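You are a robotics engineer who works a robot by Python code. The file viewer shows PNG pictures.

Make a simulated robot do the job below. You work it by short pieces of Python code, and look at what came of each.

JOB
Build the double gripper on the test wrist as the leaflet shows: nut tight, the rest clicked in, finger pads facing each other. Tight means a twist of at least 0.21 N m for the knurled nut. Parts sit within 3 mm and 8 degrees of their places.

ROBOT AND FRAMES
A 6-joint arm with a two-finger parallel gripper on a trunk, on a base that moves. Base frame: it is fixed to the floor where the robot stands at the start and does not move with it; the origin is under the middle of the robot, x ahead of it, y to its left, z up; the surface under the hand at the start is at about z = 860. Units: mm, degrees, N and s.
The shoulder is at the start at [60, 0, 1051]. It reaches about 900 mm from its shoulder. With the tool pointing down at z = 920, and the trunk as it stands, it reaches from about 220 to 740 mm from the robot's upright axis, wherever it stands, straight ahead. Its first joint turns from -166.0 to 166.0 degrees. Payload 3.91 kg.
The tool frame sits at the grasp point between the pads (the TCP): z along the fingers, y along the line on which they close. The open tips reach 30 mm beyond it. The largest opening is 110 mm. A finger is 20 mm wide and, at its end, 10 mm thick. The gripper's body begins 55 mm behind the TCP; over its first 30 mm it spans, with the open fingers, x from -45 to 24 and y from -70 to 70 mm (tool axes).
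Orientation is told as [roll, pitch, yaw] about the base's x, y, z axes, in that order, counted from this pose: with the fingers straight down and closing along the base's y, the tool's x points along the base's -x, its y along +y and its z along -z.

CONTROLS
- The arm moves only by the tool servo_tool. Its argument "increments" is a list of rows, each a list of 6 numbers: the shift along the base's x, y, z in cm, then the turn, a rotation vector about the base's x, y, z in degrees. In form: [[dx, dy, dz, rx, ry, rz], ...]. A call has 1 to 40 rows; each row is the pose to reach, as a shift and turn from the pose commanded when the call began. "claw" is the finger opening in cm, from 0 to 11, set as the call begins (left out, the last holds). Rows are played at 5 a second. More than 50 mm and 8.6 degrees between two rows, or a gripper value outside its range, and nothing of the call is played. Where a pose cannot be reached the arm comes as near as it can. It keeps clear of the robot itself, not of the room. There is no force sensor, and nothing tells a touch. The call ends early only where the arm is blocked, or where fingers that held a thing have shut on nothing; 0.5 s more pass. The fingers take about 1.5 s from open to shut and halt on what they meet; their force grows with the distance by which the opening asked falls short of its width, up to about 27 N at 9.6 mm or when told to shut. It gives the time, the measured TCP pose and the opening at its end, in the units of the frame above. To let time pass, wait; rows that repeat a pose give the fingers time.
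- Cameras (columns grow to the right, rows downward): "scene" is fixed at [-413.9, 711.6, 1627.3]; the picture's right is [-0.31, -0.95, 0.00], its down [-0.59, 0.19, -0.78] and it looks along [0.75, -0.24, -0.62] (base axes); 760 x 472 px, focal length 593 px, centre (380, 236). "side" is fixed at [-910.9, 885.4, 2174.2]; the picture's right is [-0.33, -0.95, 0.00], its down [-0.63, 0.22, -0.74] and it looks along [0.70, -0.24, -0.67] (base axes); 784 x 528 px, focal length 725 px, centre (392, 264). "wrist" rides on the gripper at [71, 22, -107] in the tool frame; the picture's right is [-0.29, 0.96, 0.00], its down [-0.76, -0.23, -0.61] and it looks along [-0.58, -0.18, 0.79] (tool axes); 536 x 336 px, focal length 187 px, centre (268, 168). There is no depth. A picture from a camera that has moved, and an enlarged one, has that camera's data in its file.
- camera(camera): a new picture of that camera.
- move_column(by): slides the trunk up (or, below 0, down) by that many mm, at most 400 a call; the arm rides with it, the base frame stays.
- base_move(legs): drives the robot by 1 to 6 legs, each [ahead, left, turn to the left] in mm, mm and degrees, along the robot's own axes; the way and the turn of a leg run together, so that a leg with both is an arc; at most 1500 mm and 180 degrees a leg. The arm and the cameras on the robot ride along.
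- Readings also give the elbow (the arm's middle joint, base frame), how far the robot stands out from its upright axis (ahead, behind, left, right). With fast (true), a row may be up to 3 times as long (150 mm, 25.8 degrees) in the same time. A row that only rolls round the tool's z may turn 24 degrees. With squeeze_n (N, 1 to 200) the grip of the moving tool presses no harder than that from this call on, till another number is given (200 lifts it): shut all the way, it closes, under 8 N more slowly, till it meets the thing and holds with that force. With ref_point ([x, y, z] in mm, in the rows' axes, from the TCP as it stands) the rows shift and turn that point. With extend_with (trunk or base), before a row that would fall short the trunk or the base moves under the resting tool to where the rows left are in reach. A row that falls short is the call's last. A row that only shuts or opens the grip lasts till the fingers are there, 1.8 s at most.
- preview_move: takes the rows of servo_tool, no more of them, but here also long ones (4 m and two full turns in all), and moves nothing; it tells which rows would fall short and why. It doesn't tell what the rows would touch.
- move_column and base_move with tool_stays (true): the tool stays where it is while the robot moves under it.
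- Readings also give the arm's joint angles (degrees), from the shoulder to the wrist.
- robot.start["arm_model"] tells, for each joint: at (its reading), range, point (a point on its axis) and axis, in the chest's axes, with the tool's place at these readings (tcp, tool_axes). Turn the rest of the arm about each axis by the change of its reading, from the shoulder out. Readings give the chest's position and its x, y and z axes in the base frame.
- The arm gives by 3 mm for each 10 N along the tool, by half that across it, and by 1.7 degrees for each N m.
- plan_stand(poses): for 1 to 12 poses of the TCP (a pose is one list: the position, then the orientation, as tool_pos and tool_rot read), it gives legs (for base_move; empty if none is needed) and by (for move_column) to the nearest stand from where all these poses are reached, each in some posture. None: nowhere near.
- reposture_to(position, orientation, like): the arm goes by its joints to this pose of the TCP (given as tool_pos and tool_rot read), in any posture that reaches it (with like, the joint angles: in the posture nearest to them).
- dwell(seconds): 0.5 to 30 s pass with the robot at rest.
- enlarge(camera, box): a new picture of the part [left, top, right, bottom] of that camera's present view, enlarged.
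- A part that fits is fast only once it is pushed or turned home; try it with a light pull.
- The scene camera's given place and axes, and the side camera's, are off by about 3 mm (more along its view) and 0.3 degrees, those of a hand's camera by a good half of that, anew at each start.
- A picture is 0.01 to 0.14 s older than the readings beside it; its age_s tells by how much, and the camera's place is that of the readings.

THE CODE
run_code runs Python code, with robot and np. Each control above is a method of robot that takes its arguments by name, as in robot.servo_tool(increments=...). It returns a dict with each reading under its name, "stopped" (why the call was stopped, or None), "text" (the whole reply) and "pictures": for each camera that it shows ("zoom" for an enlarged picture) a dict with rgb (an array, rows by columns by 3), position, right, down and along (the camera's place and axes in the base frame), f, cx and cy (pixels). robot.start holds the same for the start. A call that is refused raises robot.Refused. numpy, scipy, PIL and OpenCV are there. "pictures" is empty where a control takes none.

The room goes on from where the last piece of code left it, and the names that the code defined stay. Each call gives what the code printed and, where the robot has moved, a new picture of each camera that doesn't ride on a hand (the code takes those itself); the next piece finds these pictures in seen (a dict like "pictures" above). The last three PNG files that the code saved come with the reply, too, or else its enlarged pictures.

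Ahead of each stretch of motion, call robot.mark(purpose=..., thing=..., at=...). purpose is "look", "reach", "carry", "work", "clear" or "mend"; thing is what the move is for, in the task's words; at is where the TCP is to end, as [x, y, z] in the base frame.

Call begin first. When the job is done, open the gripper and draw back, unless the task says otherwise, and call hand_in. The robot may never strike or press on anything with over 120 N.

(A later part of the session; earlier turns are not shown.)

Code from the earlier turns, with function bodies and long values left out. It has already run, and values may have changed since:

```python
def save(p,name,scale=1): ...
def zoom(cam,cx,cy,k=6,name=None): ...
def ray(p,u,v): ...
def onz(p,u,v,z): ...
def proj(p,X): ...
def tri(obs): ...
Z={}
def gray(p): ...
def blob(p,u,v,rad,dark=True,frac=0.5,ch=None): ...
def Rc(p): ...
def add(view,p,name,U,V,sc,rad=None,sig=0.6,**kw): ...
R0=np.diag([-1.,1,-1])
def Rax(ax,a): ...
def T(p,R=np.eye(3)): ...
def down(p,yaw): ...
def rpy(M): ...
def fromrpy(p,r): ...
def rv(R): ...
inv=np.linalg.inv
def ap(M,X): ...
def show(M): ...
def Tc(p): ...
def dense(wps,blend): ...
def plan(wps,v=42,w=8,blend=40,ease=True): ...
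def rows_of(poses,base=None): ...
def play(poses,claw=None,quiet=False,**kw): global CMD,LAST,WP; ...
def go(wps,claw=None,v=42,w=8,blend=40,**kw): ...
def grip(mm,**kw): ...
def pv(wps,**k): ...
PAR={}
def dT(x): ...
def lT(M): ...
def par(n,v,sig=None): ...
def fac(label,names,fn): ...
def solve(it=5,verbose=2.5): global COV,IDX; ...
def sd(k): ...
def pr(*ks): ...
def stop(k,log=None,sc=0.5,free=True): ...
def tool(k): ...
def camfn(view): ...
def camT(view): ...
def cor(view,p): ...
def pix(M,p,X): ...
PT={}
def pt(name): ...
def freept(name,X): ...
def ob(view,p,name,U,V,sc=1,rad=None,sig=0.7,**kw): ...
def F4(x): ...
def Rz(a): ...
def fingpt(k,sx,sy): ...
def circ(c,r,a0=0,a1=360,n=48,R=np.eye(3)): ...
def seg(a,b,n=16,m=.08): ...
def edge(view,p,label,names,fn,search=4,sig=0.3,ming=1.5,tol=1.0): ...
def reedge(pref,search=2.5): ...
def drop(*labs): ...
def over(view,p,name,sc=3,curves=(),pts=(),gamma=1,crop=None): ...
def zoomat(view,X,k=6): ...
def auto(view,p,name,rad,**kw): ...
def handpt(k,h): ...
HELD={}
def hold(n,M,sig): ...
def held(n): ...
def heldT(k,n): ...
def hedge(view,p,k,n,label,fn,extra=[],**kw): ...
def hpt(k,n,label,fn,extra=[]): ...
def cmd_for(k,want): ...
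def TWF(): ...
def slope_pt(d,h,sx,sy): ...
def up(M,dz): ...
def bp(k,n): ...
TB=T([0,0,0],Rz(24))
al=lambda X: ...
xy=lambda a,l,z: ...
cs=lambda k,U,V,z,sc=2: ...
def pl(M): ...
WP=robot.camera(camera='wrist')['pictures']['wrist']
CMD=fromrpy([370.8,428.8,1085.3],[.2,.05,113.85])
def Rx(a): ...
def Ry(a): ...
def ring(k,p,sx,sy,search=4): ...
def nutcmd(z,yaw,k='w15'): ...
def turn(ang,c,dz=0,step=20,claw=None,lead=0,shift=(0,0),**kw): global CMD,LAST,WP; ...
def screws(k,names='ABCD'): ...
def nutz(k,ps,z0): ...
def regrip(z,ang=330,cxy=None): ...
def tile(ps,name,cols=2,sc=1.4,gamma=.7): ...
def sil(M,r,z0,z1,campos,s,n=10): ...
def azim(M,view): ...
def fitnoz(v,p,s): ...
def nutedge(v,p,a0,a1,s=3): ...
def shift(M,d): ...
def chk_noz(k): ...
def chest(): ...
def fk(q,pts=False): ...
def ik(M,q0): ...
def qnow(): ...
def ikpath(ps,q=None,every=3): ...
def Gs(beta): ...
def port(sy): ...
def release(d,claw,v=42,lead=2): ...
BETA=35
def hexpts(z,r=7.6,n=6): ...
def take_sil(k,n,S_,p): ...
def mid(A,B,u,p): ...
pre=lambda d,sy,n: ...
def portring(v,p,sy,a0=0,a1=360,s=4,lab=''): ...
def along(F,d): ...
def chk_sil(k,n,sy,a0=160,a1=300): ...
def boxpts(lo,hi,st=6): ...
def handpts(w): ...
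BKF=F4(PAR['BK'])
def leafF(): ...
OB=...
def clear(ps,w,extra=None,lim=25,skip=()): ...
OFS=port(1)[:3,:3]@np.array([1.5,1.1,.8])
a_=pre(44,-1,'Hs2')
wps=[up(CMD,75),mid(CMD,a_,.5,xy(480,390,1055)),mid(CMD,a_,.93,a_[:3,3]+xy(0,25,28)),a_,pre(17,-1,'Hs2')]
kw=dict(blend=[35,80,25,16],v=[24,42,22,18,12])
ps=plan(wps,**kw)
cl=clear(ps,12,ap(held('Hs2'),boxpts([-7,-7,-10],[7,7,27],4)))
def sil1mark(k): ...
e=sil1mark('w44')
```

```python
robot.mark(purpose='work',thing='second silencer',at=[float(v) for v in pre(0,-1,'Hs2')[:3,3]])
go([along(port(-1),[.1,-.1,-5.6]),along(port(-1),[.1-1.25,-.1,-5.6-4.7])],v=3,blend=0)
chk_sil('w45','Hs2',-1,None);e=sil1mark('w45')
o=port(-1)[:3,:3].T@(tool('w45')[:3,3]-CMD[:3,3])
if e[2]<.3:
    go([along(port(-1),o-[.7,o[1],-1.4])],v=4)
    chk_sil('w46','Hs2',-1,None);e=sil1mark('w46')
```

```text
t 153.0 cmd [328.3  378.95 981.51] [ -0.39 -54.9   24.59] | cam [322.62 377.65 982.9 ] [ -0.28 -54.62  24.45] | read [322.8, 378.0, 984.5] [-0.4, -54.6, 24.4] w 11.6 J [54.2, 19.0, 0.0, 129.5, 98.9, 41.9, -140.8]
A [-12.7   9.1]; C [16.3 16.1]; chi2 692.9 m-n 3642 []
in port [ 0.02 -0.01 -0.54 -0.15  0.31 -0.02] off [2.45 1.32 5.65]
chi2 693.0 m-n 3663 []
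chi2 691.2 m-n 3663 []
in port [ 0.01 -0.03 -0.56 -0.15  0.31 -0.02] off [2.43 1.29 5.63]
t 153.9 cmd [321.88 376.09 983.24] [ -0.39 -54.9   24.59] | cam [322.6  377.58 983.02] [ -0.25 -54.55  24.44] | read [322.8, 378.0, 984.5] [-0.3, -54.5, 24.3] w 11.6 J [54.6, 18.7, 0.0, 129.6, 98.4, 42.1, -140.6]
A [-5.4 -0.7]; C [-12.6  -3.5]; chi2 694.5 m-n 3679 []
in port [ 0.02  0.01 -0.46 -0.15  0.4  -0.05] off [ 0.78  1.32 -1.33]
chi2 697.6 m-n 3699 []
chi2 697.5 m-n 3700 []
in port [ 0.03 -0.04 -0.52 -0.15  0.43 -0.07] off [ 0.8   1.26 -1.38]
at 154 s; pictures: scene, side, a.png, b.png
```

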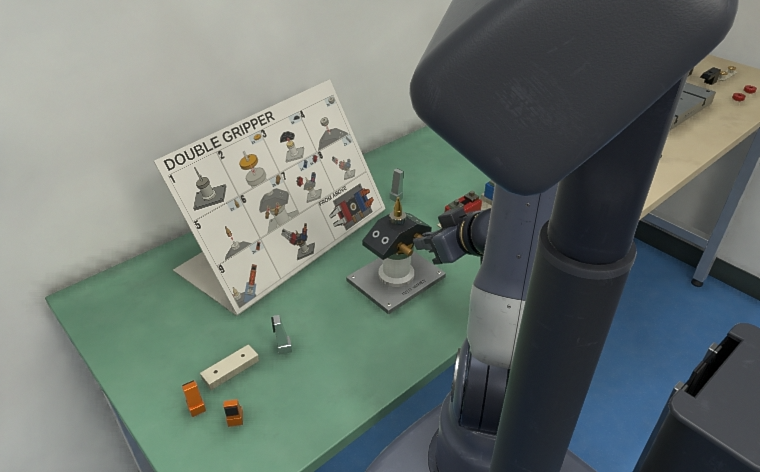

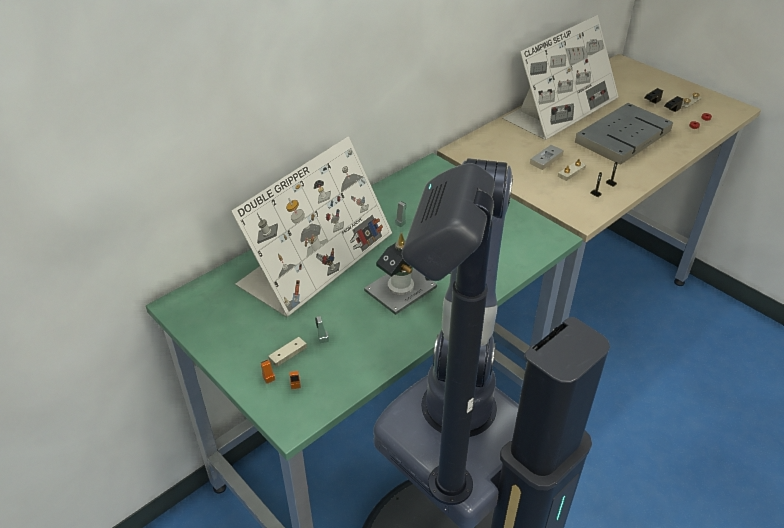

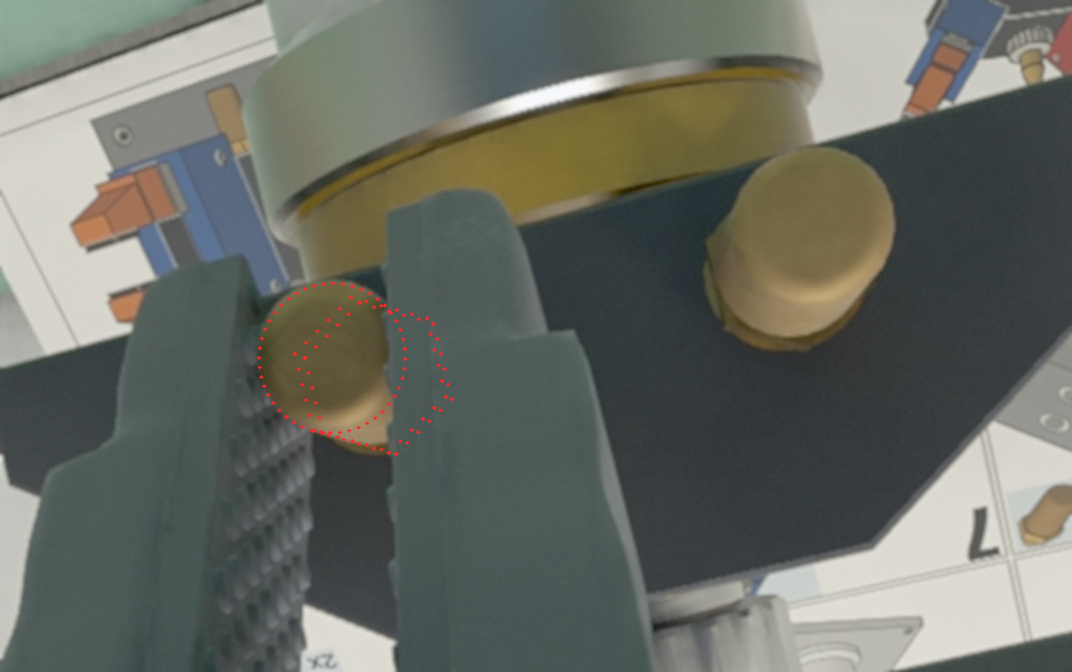

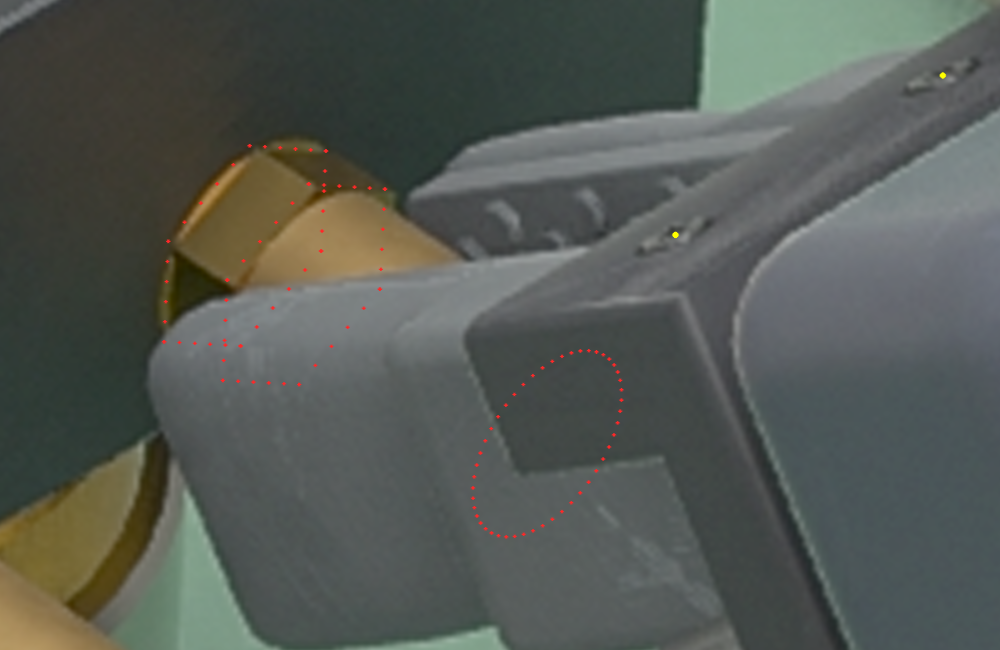

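```python
OB['sil2']=(port(-1),[-7.6,-7,0],[7.6,7,27])
for n,U,V in[('r1',626,350),('r2',212,484)]: ob('w42',Z['w42_r'],n,U,V,2,18)
solve(2);pr('RED','md')
def onplane(v,p,u,vv,F,ax,val):
    o,d=ray(cor(v,p),u,vv);o=ap(inv(F),o);d=F[:3,:3].T@d;return o+d*(val-o[ax])/d[ax]
RF=F4(PAR['RED'])
print('pin',onplane('w42',Z['w42_r'],447/2,296/2,RF,0,0),onplane('w36',Z['w36_m'],1059/3,288/3,RF,0,0))
print('bottom',onplane('w42',Z['w42_r'],400/2,344/2,RF,0,-19.5),'corner',onplane('w42',Z['w42_r'],744/2,548/2,RF,0,-19.3),onplane('w42',Z['w42_r'],180/2,550/2,RF,0,-19))
def seat(sy): return F4(PAR['BK'])@T(slope_pt(PAR['bd'],PAR['bh'],0,sy),Rx(-35*sy)@Rz(90*sy))
GM=T([0,0,40],R0)
for sy,q0 in((1,[10,20,90,-30,70,-90]),(-1,[40,30,80,30,80,40])):
    for d_ in(0,40):
        q,e=ik(seat(sy)@T([0,0,d_])@GM,q0);print(sy,d_,q.round(),round(e,1),al(fk(q,True)[1][4]).round())
OFS=np.array([-.7,.6,1.4])
d=-CMD[:3,2]*36
robot.mark(purpose='clear',thing='second silencer',at=[float(v) for v in CMD[:3,3]+d])
release(d,24,v=25)
GR=shift(down([*PAR['RED'][:2],917],24),-OFS)
wps=[mid(CMD,GR,.35,xy(440,150,1025)),up(GR,95),up(GR,58)];kw=dict(blend=[40,30],v=[22,30,25]);ps=plan(wps,**kw)
cl=clear(ps,96);q=ikpath(ps);pv(wps,**kw)
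```

```text
chi2 698.4 m-n 3704 []
RED [497.15 231.4  888.76  24.02] +- [0.29 0.18 0.2  0.11]
md [20.57 28.99 24.33 43.43] +- [0.23 0.06 0.17 0.24]
pin [  0.   -12.19 -22.36] [ -0.   -12.4  -22.48]
bottom [-19.5   -0.67  -9.24] corner [-19.3   36.26  24.63] [-19.   -37.54   5.46]
1 0 [ -1.  22. 102. -40.  63. -68.] 0.0 [ 513.  416. 1186.]
1 40 [ -5.  19.  99. -38.  70. -69.] 0.0 [ 513.  439. 1219.]
-1 0 [44. 41. 72. 24. 92. 42.] 0.0 [ 512.   52. 1186.]
-1 40 [46. 41. 66. 24. 99. 43.] 0.0 [ 512.   29. 1219.]
t 155.9 cmd [ 294.99  364.06 1003.94] [ -0.39 -54.9   24.59] | cam [ 293.63  365.76 1003.85] [ -0.71 -54.82  24.63] | read [293.5, 366.8, 1004.8] [-0.9, -55.0, 24.8] w 23.1 J [61.0, 12.3, 0.0, 131.9, 89.1, 45.5, -135.0]
clearance {'blockc': (16.5, 4), 'blockR': (15.8, 4), 'blockb': (22.2, 5), 'sil1': (17.3, 1), 'red': (15.7, 12), 'sil2': (14.8, 4)} rows 13
0 [ 420.  205. 1006.] [  61.   12.  129.   84.   44. -129.] 0.0 wrist [ 257.  205. 1131.]
3 [ 441.  155. 1021.] [ 56.  14. 113.  49.  41. -91.] 0.0 wrist [ 317.  154. 1184.]
6 [ 487.   88. 1019.] [ 50.  27.  90.  20.  51. -60.] 0.0 wrist [ 417.   88. 1211.]
9 [ 538.   23. 1011.] [ 45.  43.  62.   3.  72. -46.] 0.0 wrist [ 526.   23. 1216.]
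12 [549.   8. 974.] [ 45.  50.  57.   0.  73. -45.] 0.0 wrist [ 549.    8. 1179.]
max joint step 14.3
13 every row is in reach
at 156 s; pictures: scene, side
```

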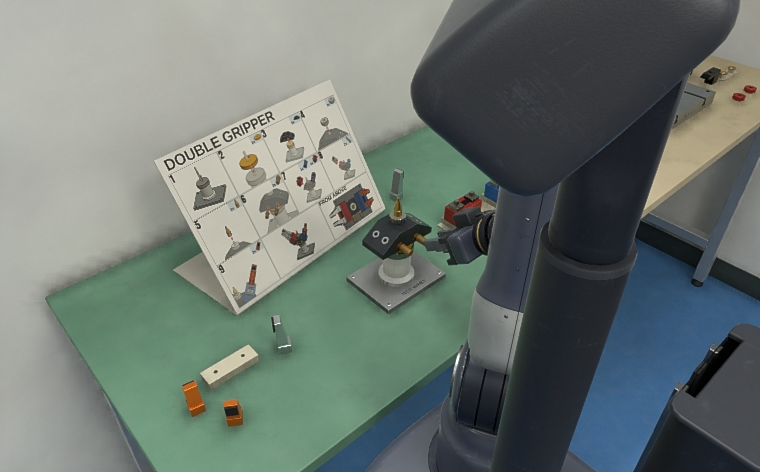

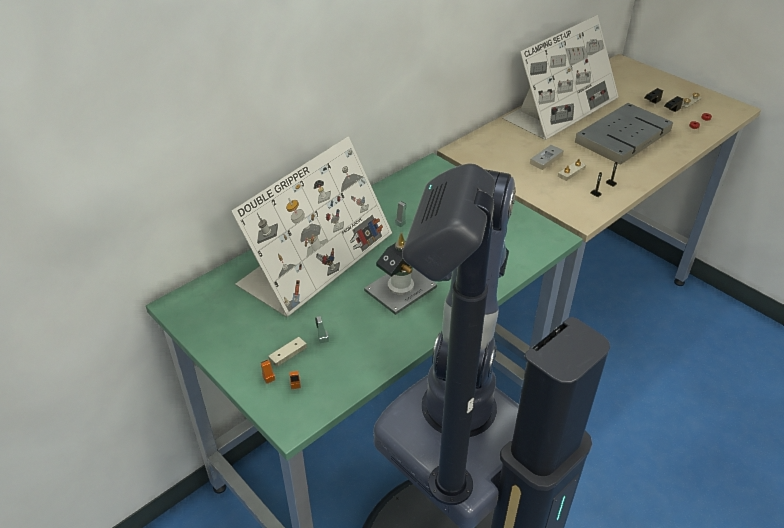

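```python
robot.mark(purpose='reach',thing='red gripper module',at=[497,231,919])
go(wps,claw=96,**kw)
stop('w47',sc=.8);screws('w47','CD');solve(2);W47=WP;save(WP,'a.png',2)
Z['w47']=zoomat('w47',ap(RF,[-5,0,20]),3.2)
over('w47',Z['w47'],'b.png',3,pts=[pt(n) for n in('r1','r2','rt1','rt2')],gamma=.8)
Z['s47']=zoomat('scene',[373,422,990],6);over('scene',Z['s47'],'c.png',1.5,gamma=.8)
Z['w47_b']=zoomat('w47',ap(F4(PAR['BLUE']),[0,0,20]),4.5)
```

```text
t 159.5 cmd [497.85 230.8  973.6 ] [ 0.  0. 24.] | cam [496.62 230.58 973.32] [ 0.15  0.01 23.9 ] | read [498.5, 231.7, 974.4] [0.1, 0.0, 24.0] w 95.6 J [44.6, 49.7, 0.0, 57.8, 0.0, 72.6, -44.4]
D [-6.3  0.1]; chi2 706.9 m-n 3718 []
at 159 s; pictures: scene, side, a.png, b.png, c.png
```

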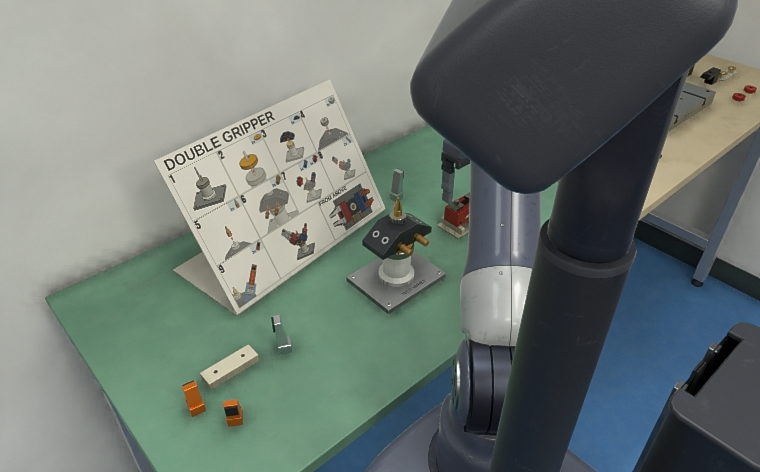

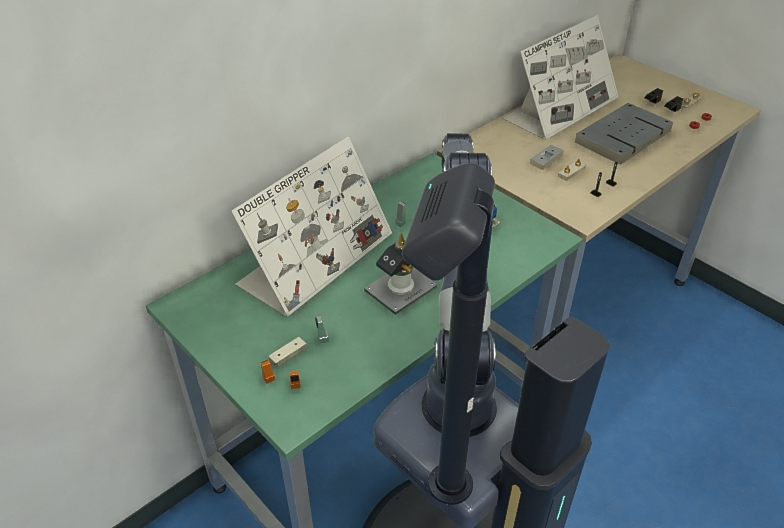

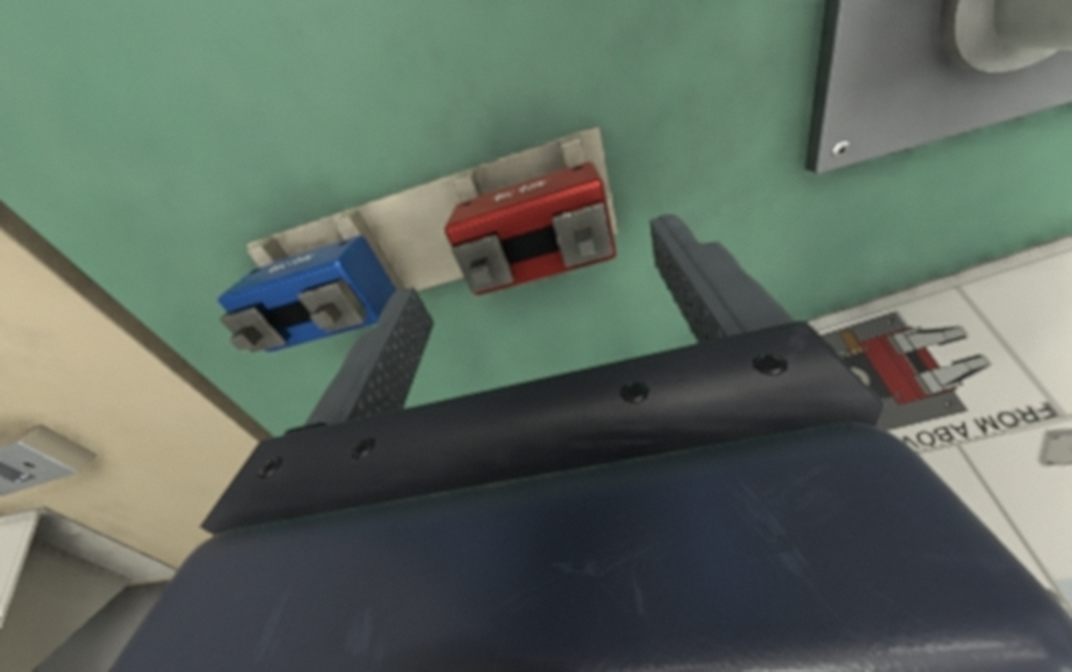

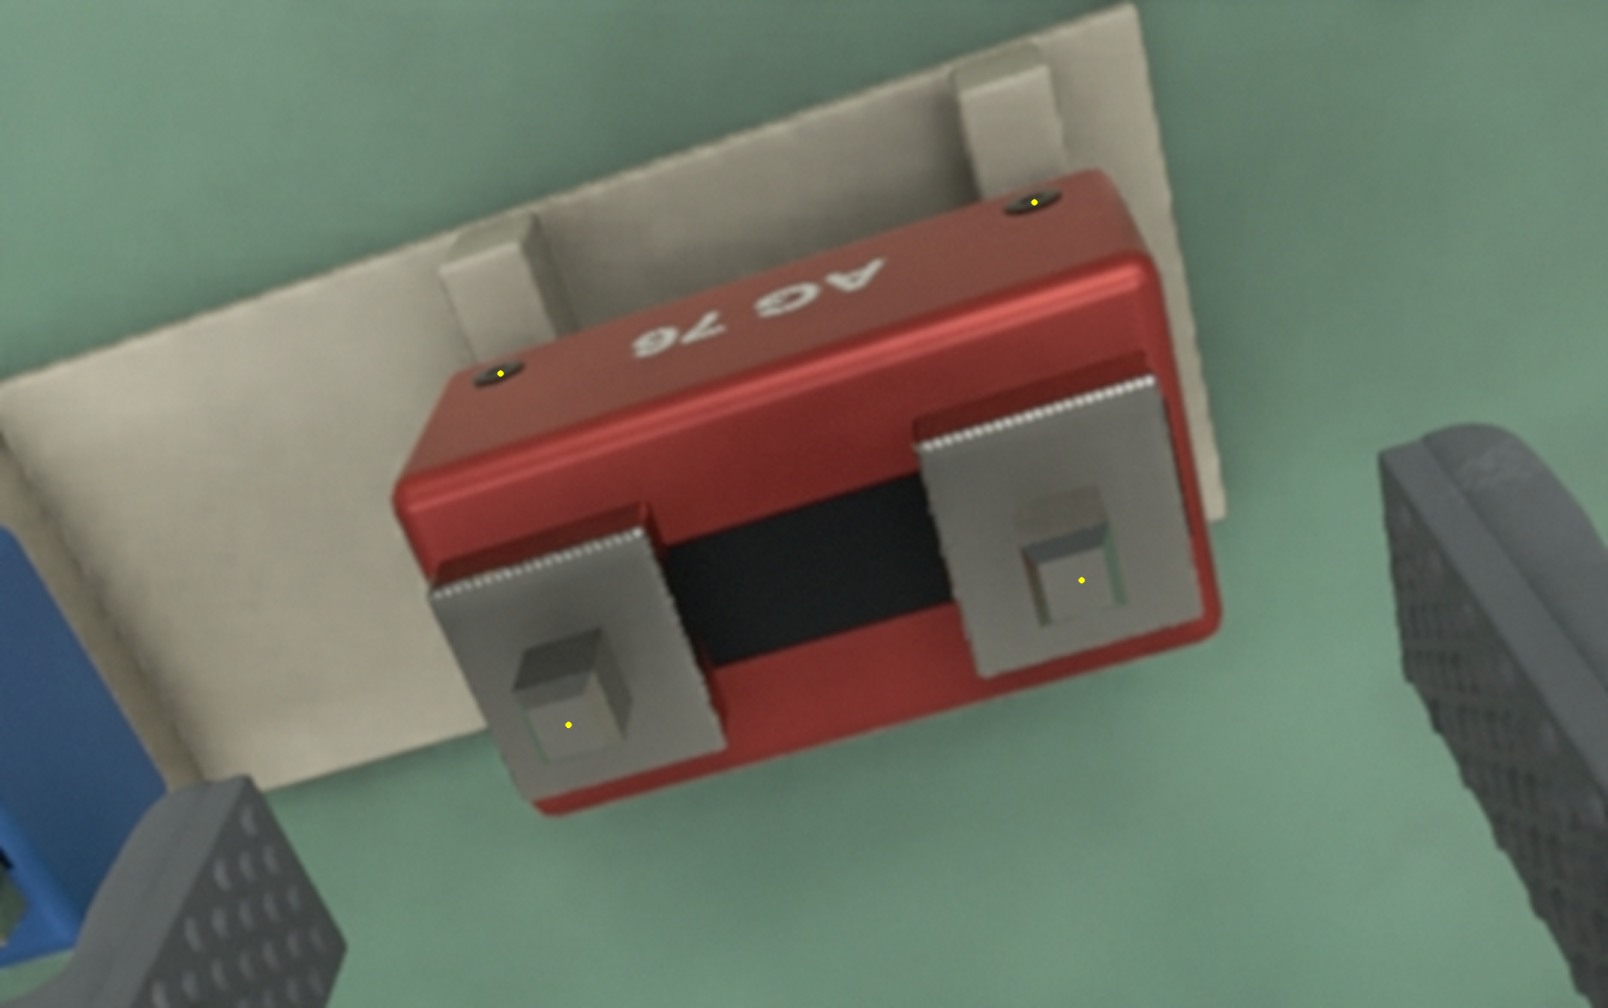

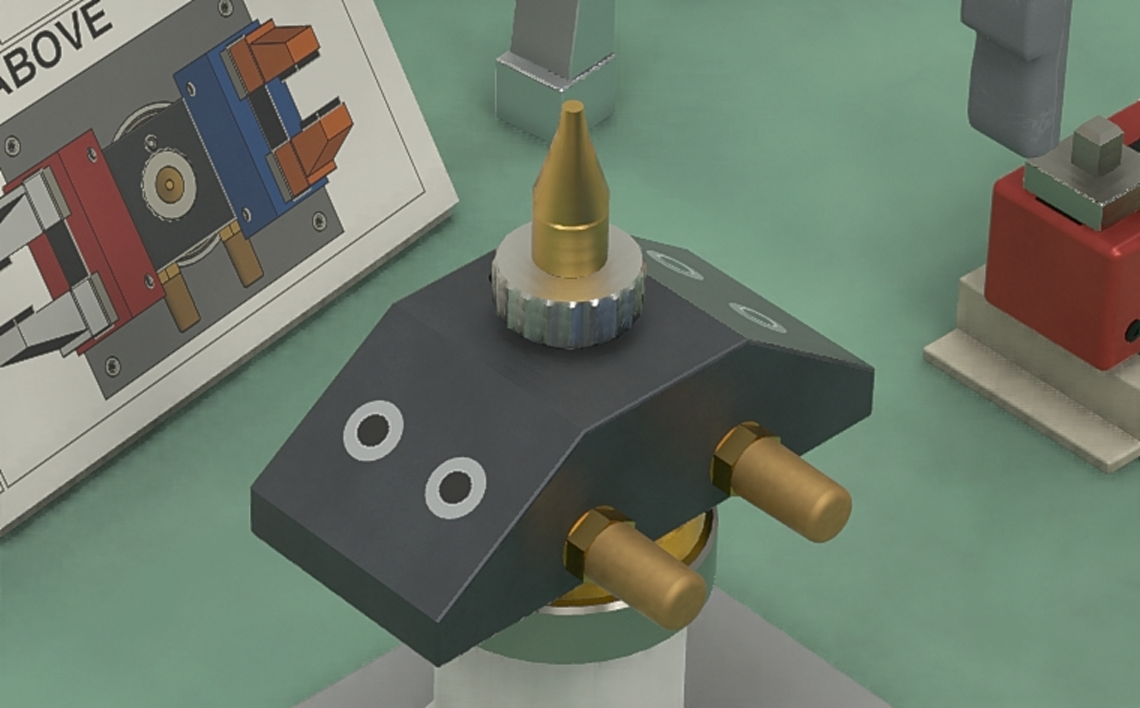

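```python
par('mj',[7,25.5,13,11,33],3)
def jawc(d,j,s,sx,sy): return np.array([sx*j[2],s*d[2]+sy*j[3],j[4]])
for c_,o in(('r','RED'),('b','BLUE')):
    for s in(1,-1):
        for sx in(1,-1):
            for sy in(1,-1): PT[f'{c_}j{s},{sx},{sy}']=([o,'md','mj'],lambda x,d,j,s=s,sx=sx,sy=sy:ap(F4(x),jawc(d,j,s,sx,sy)))
for v,k,sc,L in[('w47','w47',3,[('rj1,-1,1',1155,376),('rj1,-1,-1',917,447),('rj1,1,-1',982,680),('rj1,1,1',1206,615),('rj-1,-1,1',643,528),('rj-1,-1,-1',429,595),('rj-1,1,-1',523,803),('rj-1,1,1',727,746),('r1',1032,202.5),('r2',498,374.5),('rt1',1080,583),('rt2',569,728)]),
 ('scene','s_m',2,[('rj1,1,1',296,487),('rj1,-1,1',398,545),('rj1,-1,-1',483,496),('rj-1,1,1',484,382),('rj-1,-1,1',585,435),('rj-1,-1,-1',668,390),('bj1,1,1',785,212),('bj1,-1,1',888,263),('bj1,-1,-1',964,220),('bj-1,1,1',953,118),('bj-1,-1,1',1056,167),('bj-1,-1,-1',1130,126)]),
 ('w1','w1_r',3,[('rj1,-1,-1',1131,650),('rj1,-1,1',1440,514),('rj1,1,-1',1167,858),('rj1,1,1',1460,741)]),('w36','w36_m',3,[('rj1,-1,1',1337,568),('rj-1,-1,1',1070,650),('bj1,-1,1',646,777)])]:
    for n,U,V in L: ob(v,Z[k],n,U,V,sc,sig=.9)
solve(3)
def slotline(j,sx,y0=-8,y1=8): return seg([sx*j[0],y0,j[1]],[sx*j[0],y1,j[1]],12,0)
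for s in(5,2):
    for v,k,y0,y1 in(('w47','w47',-9,9),('scene','s_m',-10,2),('w1','w1_r',-4,10)):
        for sx in(1,-1): edge(v,Z[k],f'rslot{sx}',['RED','mj'],lambda x,j,sx=sx,y0=y0,y1=y1:ap(F4(x),slotline(j,sx,y0,y1)),search=s)
    solve(2)
pr('RED','BLUE','md','mj','w47');RF=F4(PAR['RED'])
print('pin',onplane('w42',Z['w42_r'],447/2,296/2,RF,1,-12),onplane('w36',Z['w36_m'],1059/3,288/3,RF,1,-12))
print('rail top',tri([(cor('w47',Z['w47']),1049/3,63/3),(cor('w42',Z['w42_r']),563/2,228/2),(cor('scene',Z['s_m']),458/2,793/2)]))
tg=cmd_for('w47',down([*PAR['RED'][:2],919],PAR['RED'][3]));tg[:3,:3]=CMD[:3,:3]
go([up(tg,45),tg],v=18,blend=8)
grip(0)
stop('w48',sc=.8);screws('w48','D');solve(2)
Z['w48']=zoom('wrist',268,148,2.6)
over('w48',Z['w48'],'b.png',3,[ap(RF,slotline(PAR['mj'],s)) for s in(1,-1)],pts=[pt(n) for n in PT if n[:2] in('r1','r2','rt','rj')],gamma=.8)
```

```text
chi2 734.4 m-n 3780 []
chi2 743.5 m-n 3852 []
chi2 742.2 m-n 3852 []
RED [496.99 231.31 888.77  24.05] +- [0.18 0.14 0.19 0.08]
BLUE [549.75 112.55 888.76  24.02] +- [0.23 0.2  0.19 0.11]
md [20.33 29.   24.08 43.8 ] +- [0.1  0.05 0.06 0.18]
mj [ 7.05 25.89 11.81 10.87 33.44] +- [0.03 0.12 0.06 0.06 0.11]
w47 [ 0.    0.56 -0.44 -0.06 -0.01  0.02] +- [0.16 0.16 0.23 0.05 0.06 0.05]
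pin [  0.04 -12.   -22.26] [ -0.12 -12.   -22.34]
rail top (array([455.82, 250.02, 878.5 ]), [array([0.2, 0.6]), array([1. , 0.6]), array([0.8, 0.7])])
t 160.7 cmd [497.22 230.8  918.56] [ 0.  0. 24.] | cam [495.17 229.66 918.36] [ 0.09  0.25 23.89] | read [496.0, 231.8, 920.2] [0.1, 0.2, 23.8] w 95.6 J [44.7, 53.5, 0.0, 60.9, 0.0, 65.8, -44.5]
t 162.0 cmd [497.22 230.8  918.56] [ 0.  0. 24.] | cam [497.19 231.7  919.02] [ 0.15  0.26 23.99] | read [494.9, 232.0, 919.3] [0.0, 0.2, 24.0] w 75.6 J [44.6, 53.4, 0.0, 61.0, -0.1, 65.8, -44.4]
D [-25.9   7.5]; chi2 757.6 m-n 3866 []
at 162 s; pictures: scene, side, b.png
```

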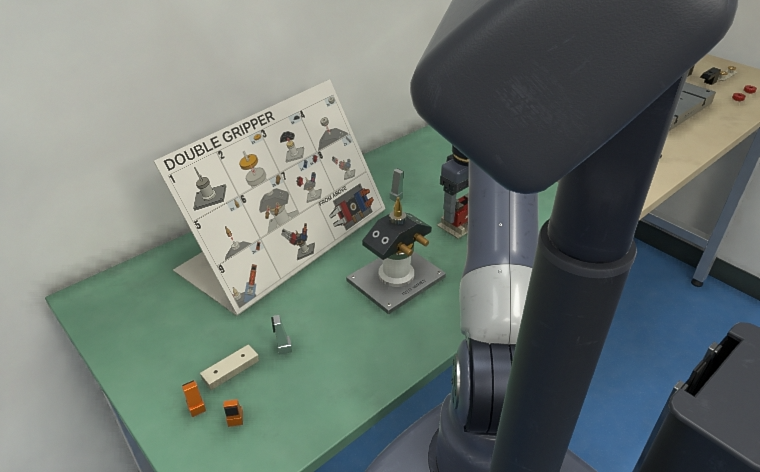

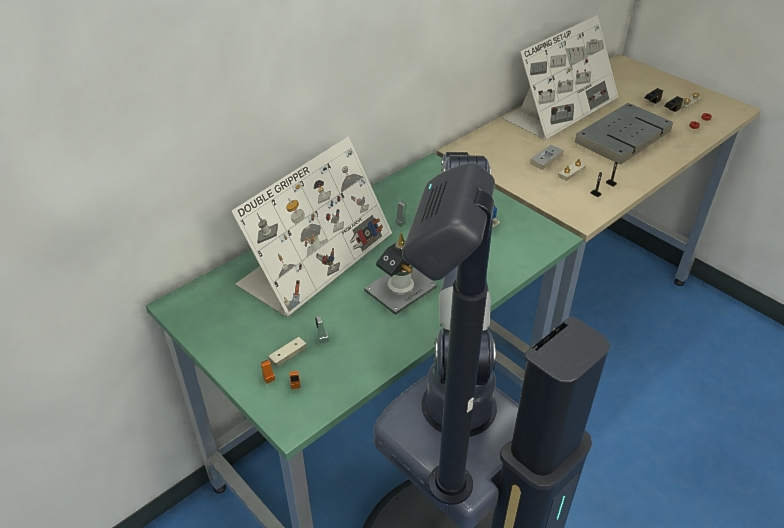

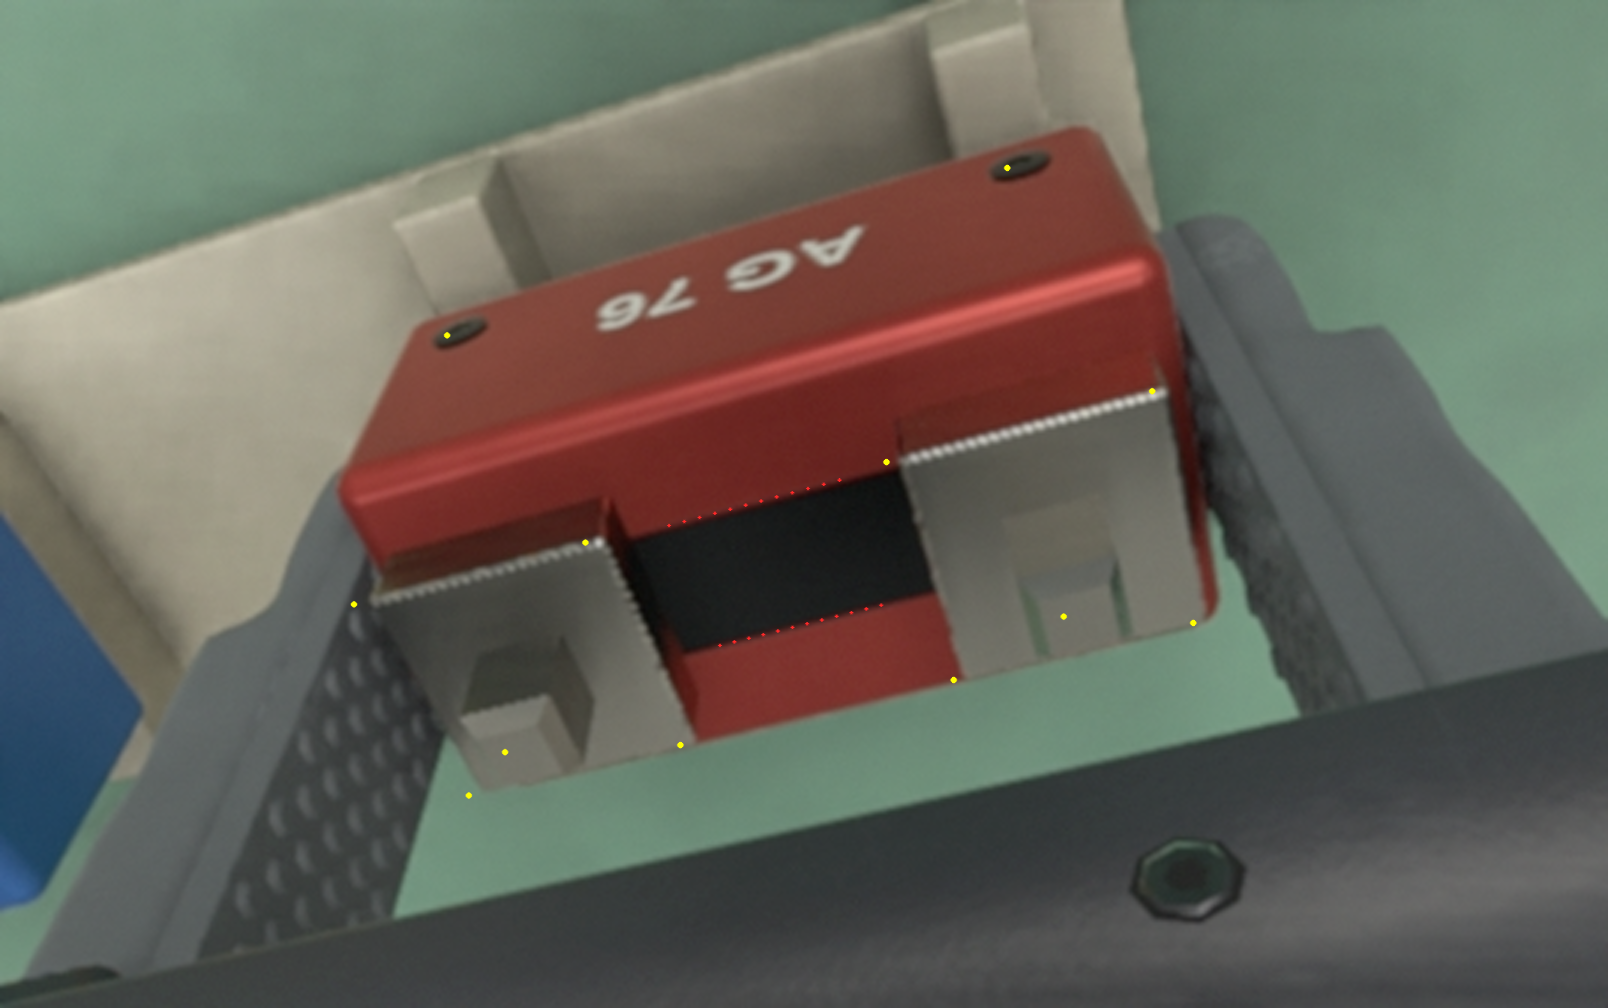

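```python
MP={'1':lambda d,j:np.array([-d[0],d[1],0]),'2':lambda d,j:np.array([-d[0],-d[1],0]),'3':lambda d,j:np.array([d[0],d[1],0]),'4':lambda d,j:np.array([d[0],-d[1],0]),'t1':lambda d,j:np.array([0,d[2],d[3]]),'t2':lambda d,j:np.array([0,-d[2],d[3]])}
for s in(1,-1):
    for sx in(1,-1):
        for sy in(1,-1): MP[f'j{s},{sx},{sy}']=lambda d,j,s=s,sx=sx,sy=sy:jawc(d,j,s,sx,sy)
def take_mod(k,n,o,p,L,sc=3):
    hold(n,inv(tool(k))@F4(PAR[o]),[3,3,3,1,1,1])
    nm,f=heldT(k,n);fac(n+' z',nm+[o],lambda x,h,d,f=f:lT(inv(F4(d))@f(x,h))/[.5,2,.25,.2,.3,.5])
    fac(n+' centred',[n],lambda h:ap(HELD[n]@dT(h),[[10,0,0],[-10,0,0],[0,0,25]])[:,1]/.1)
    for a,U,V in L: ob(k,p,hpt(k,n,a,MP[a],['md','mj']),U,V,sc,sig=.5 if len(a)==1 else 1)
    solve(2)
    for sx in(1,-1): hedge(k,p,k,n,f'slot{sx}',lambda j,sx=sx:slotline(j,sx),['mj'],search=3)
    solve(2);print(lT(T([0,0,30],R0)@held(n)))
take_mod('w48','Hr','RED',Z['w48'],[('1',1020,165),('2',460,333),('j1,-1,1',1168,390),('j1,-1,-1',900,460),('j-1,-1,1',603,540),('j-1,-1,-1',372,602),('j1,1,-1',966,680),('j-1,1,1',696,742)])
OFS=np.array([-.6,.6,1.0])
prem=lambda d,sy,n:shift(seat(sy)@T([0,0,10+d])@inv(held(n)),-OFS)
MODP=np.vstack([boxpts([-20,-38,-10],[20,38,26],5),boxpts([-3,-15,-22.5],[3,15,-10],3)])
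a_=prem(50,1,'Hr')
wps=[up(CMD,70),mid(CMD,a_,.45,xy(525,150,1130)),mid(CMD,a_,.85,xy(513,290,1128)),a_,prem(19,1,'Hr')]
kw=dict(blend=[30,60,35,20],v=[26,42,36,25,14]);ps=plan(wps,**kw);del OB['red']
cl=clear(ps,76,ap(held('Hr'),MODP),lim=40);q=ikpath(ps,every=4);pv(wps,**kw)
if cl>4:
    robot.mark(purpose='carry',thing='red gripper module',at=[float(v) for v in prem(0,1,'Hr')[:3,3]])
    go(wps,**kw)
    stop('w49',sc=1.2);screws('w49');solve(2);save(WP,'a.png',2)
    Z['w49']=zoom('wrist',268,118,1.9);Z['s49']=zoomat('scene',ap(seat(1),[0,0,40]),5)
    Mo=tool('w49')@held('Hr');print(lT(inv(seat(1))@Mo));Q=[ap(Mo,f(PAR['md'],PAR['mj'])) for f in MP.values()]
    over('w49',Z['w49'],'b.png',3,[circ([*pt('stud')[:2],1013.1],PAR['nr'][1])],pts=Q[:2]+Q[4:]+[pt('Kh1-1'),pt('Kh-1-1'),pt('Kpin'),[*pt('stud')[:2],1049.2]],gamma=.7)
    over('scene',Z['s49'],'c.png',2,pts=Q[2:]+[pt(handpt('w49',h)) for h in('hb1','hb2','hb4')],gamma=.7)
```

```text
chi2 761.6 m-n 3891 []
chi2 762.1 m-n 3915 []
[ 0.93  0.01 -1.18 -0.06 -0.04  0.04]
clearance {'table': (9.2, 0), 'post': (32.6, 19), 'blockc': (19.4, 19), 'blockL': (6.6, 19), 'blockb': (16.8, 19), 'nut': (20.6, 19), 'nozzle': (28.1, 19), 'sil1': (24.6, 19), 'blue': (39.6, 0)} rows 20
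0 [548.   9. 929.] [ 45.  53.  61.   0.  67. -44.] 0.0 wrist [ 548.    8. 1134.]
4 [ 542.   47. 1027.] [ 40.  41.  63.  -5.  76. -50.] 0.0 wrist [ 553.   60. 1232.]
8 [ 525.  155. 1119.] [ 26.  25.  73. -17.  82. -63.] 0.0 wrist [ 551.  210. 1315.]
12 [ 515.  265. 1128.] [  7.  16.  86. -29.  81. -70.] 0.0 wrist [ 533.  361. 1308.]
16 [ 513.  321. 1058.] [ -5.  18.  99. -37.  71. -70.] 0.0 wrist [ 513.  439. 1225.]
19 [ 513.  308. 1034.] [ -3.  21. 101. -39.  67. -69.] 0.0 wrist [ 513.  426. 1202.]
max joint step 5.2
20 every row is in reach
t 166.9 cmd [ 343.27  490.03 1033.93] [  0.03  35.04 113.93] | cam [ 342.96  490.23 1033.06] [  0.22  35.   114.27] | read [342.2, 491.4, 1034.5] [0.0, 34.9, 114.1] w 75.6 J [-2.7, 20.4, 0.0, 100.7, -38.6, 66.4, -69.0]
A hidden -1; B hidden -8; C hidden -19; D part hidden; chi2 768.8 m-n 3927 []
[ 1.03 -0.08 28.49 -0.09 -0.1   0.19]
at 167 s; pictures: scene, side, a.png, b.png, c.png
```

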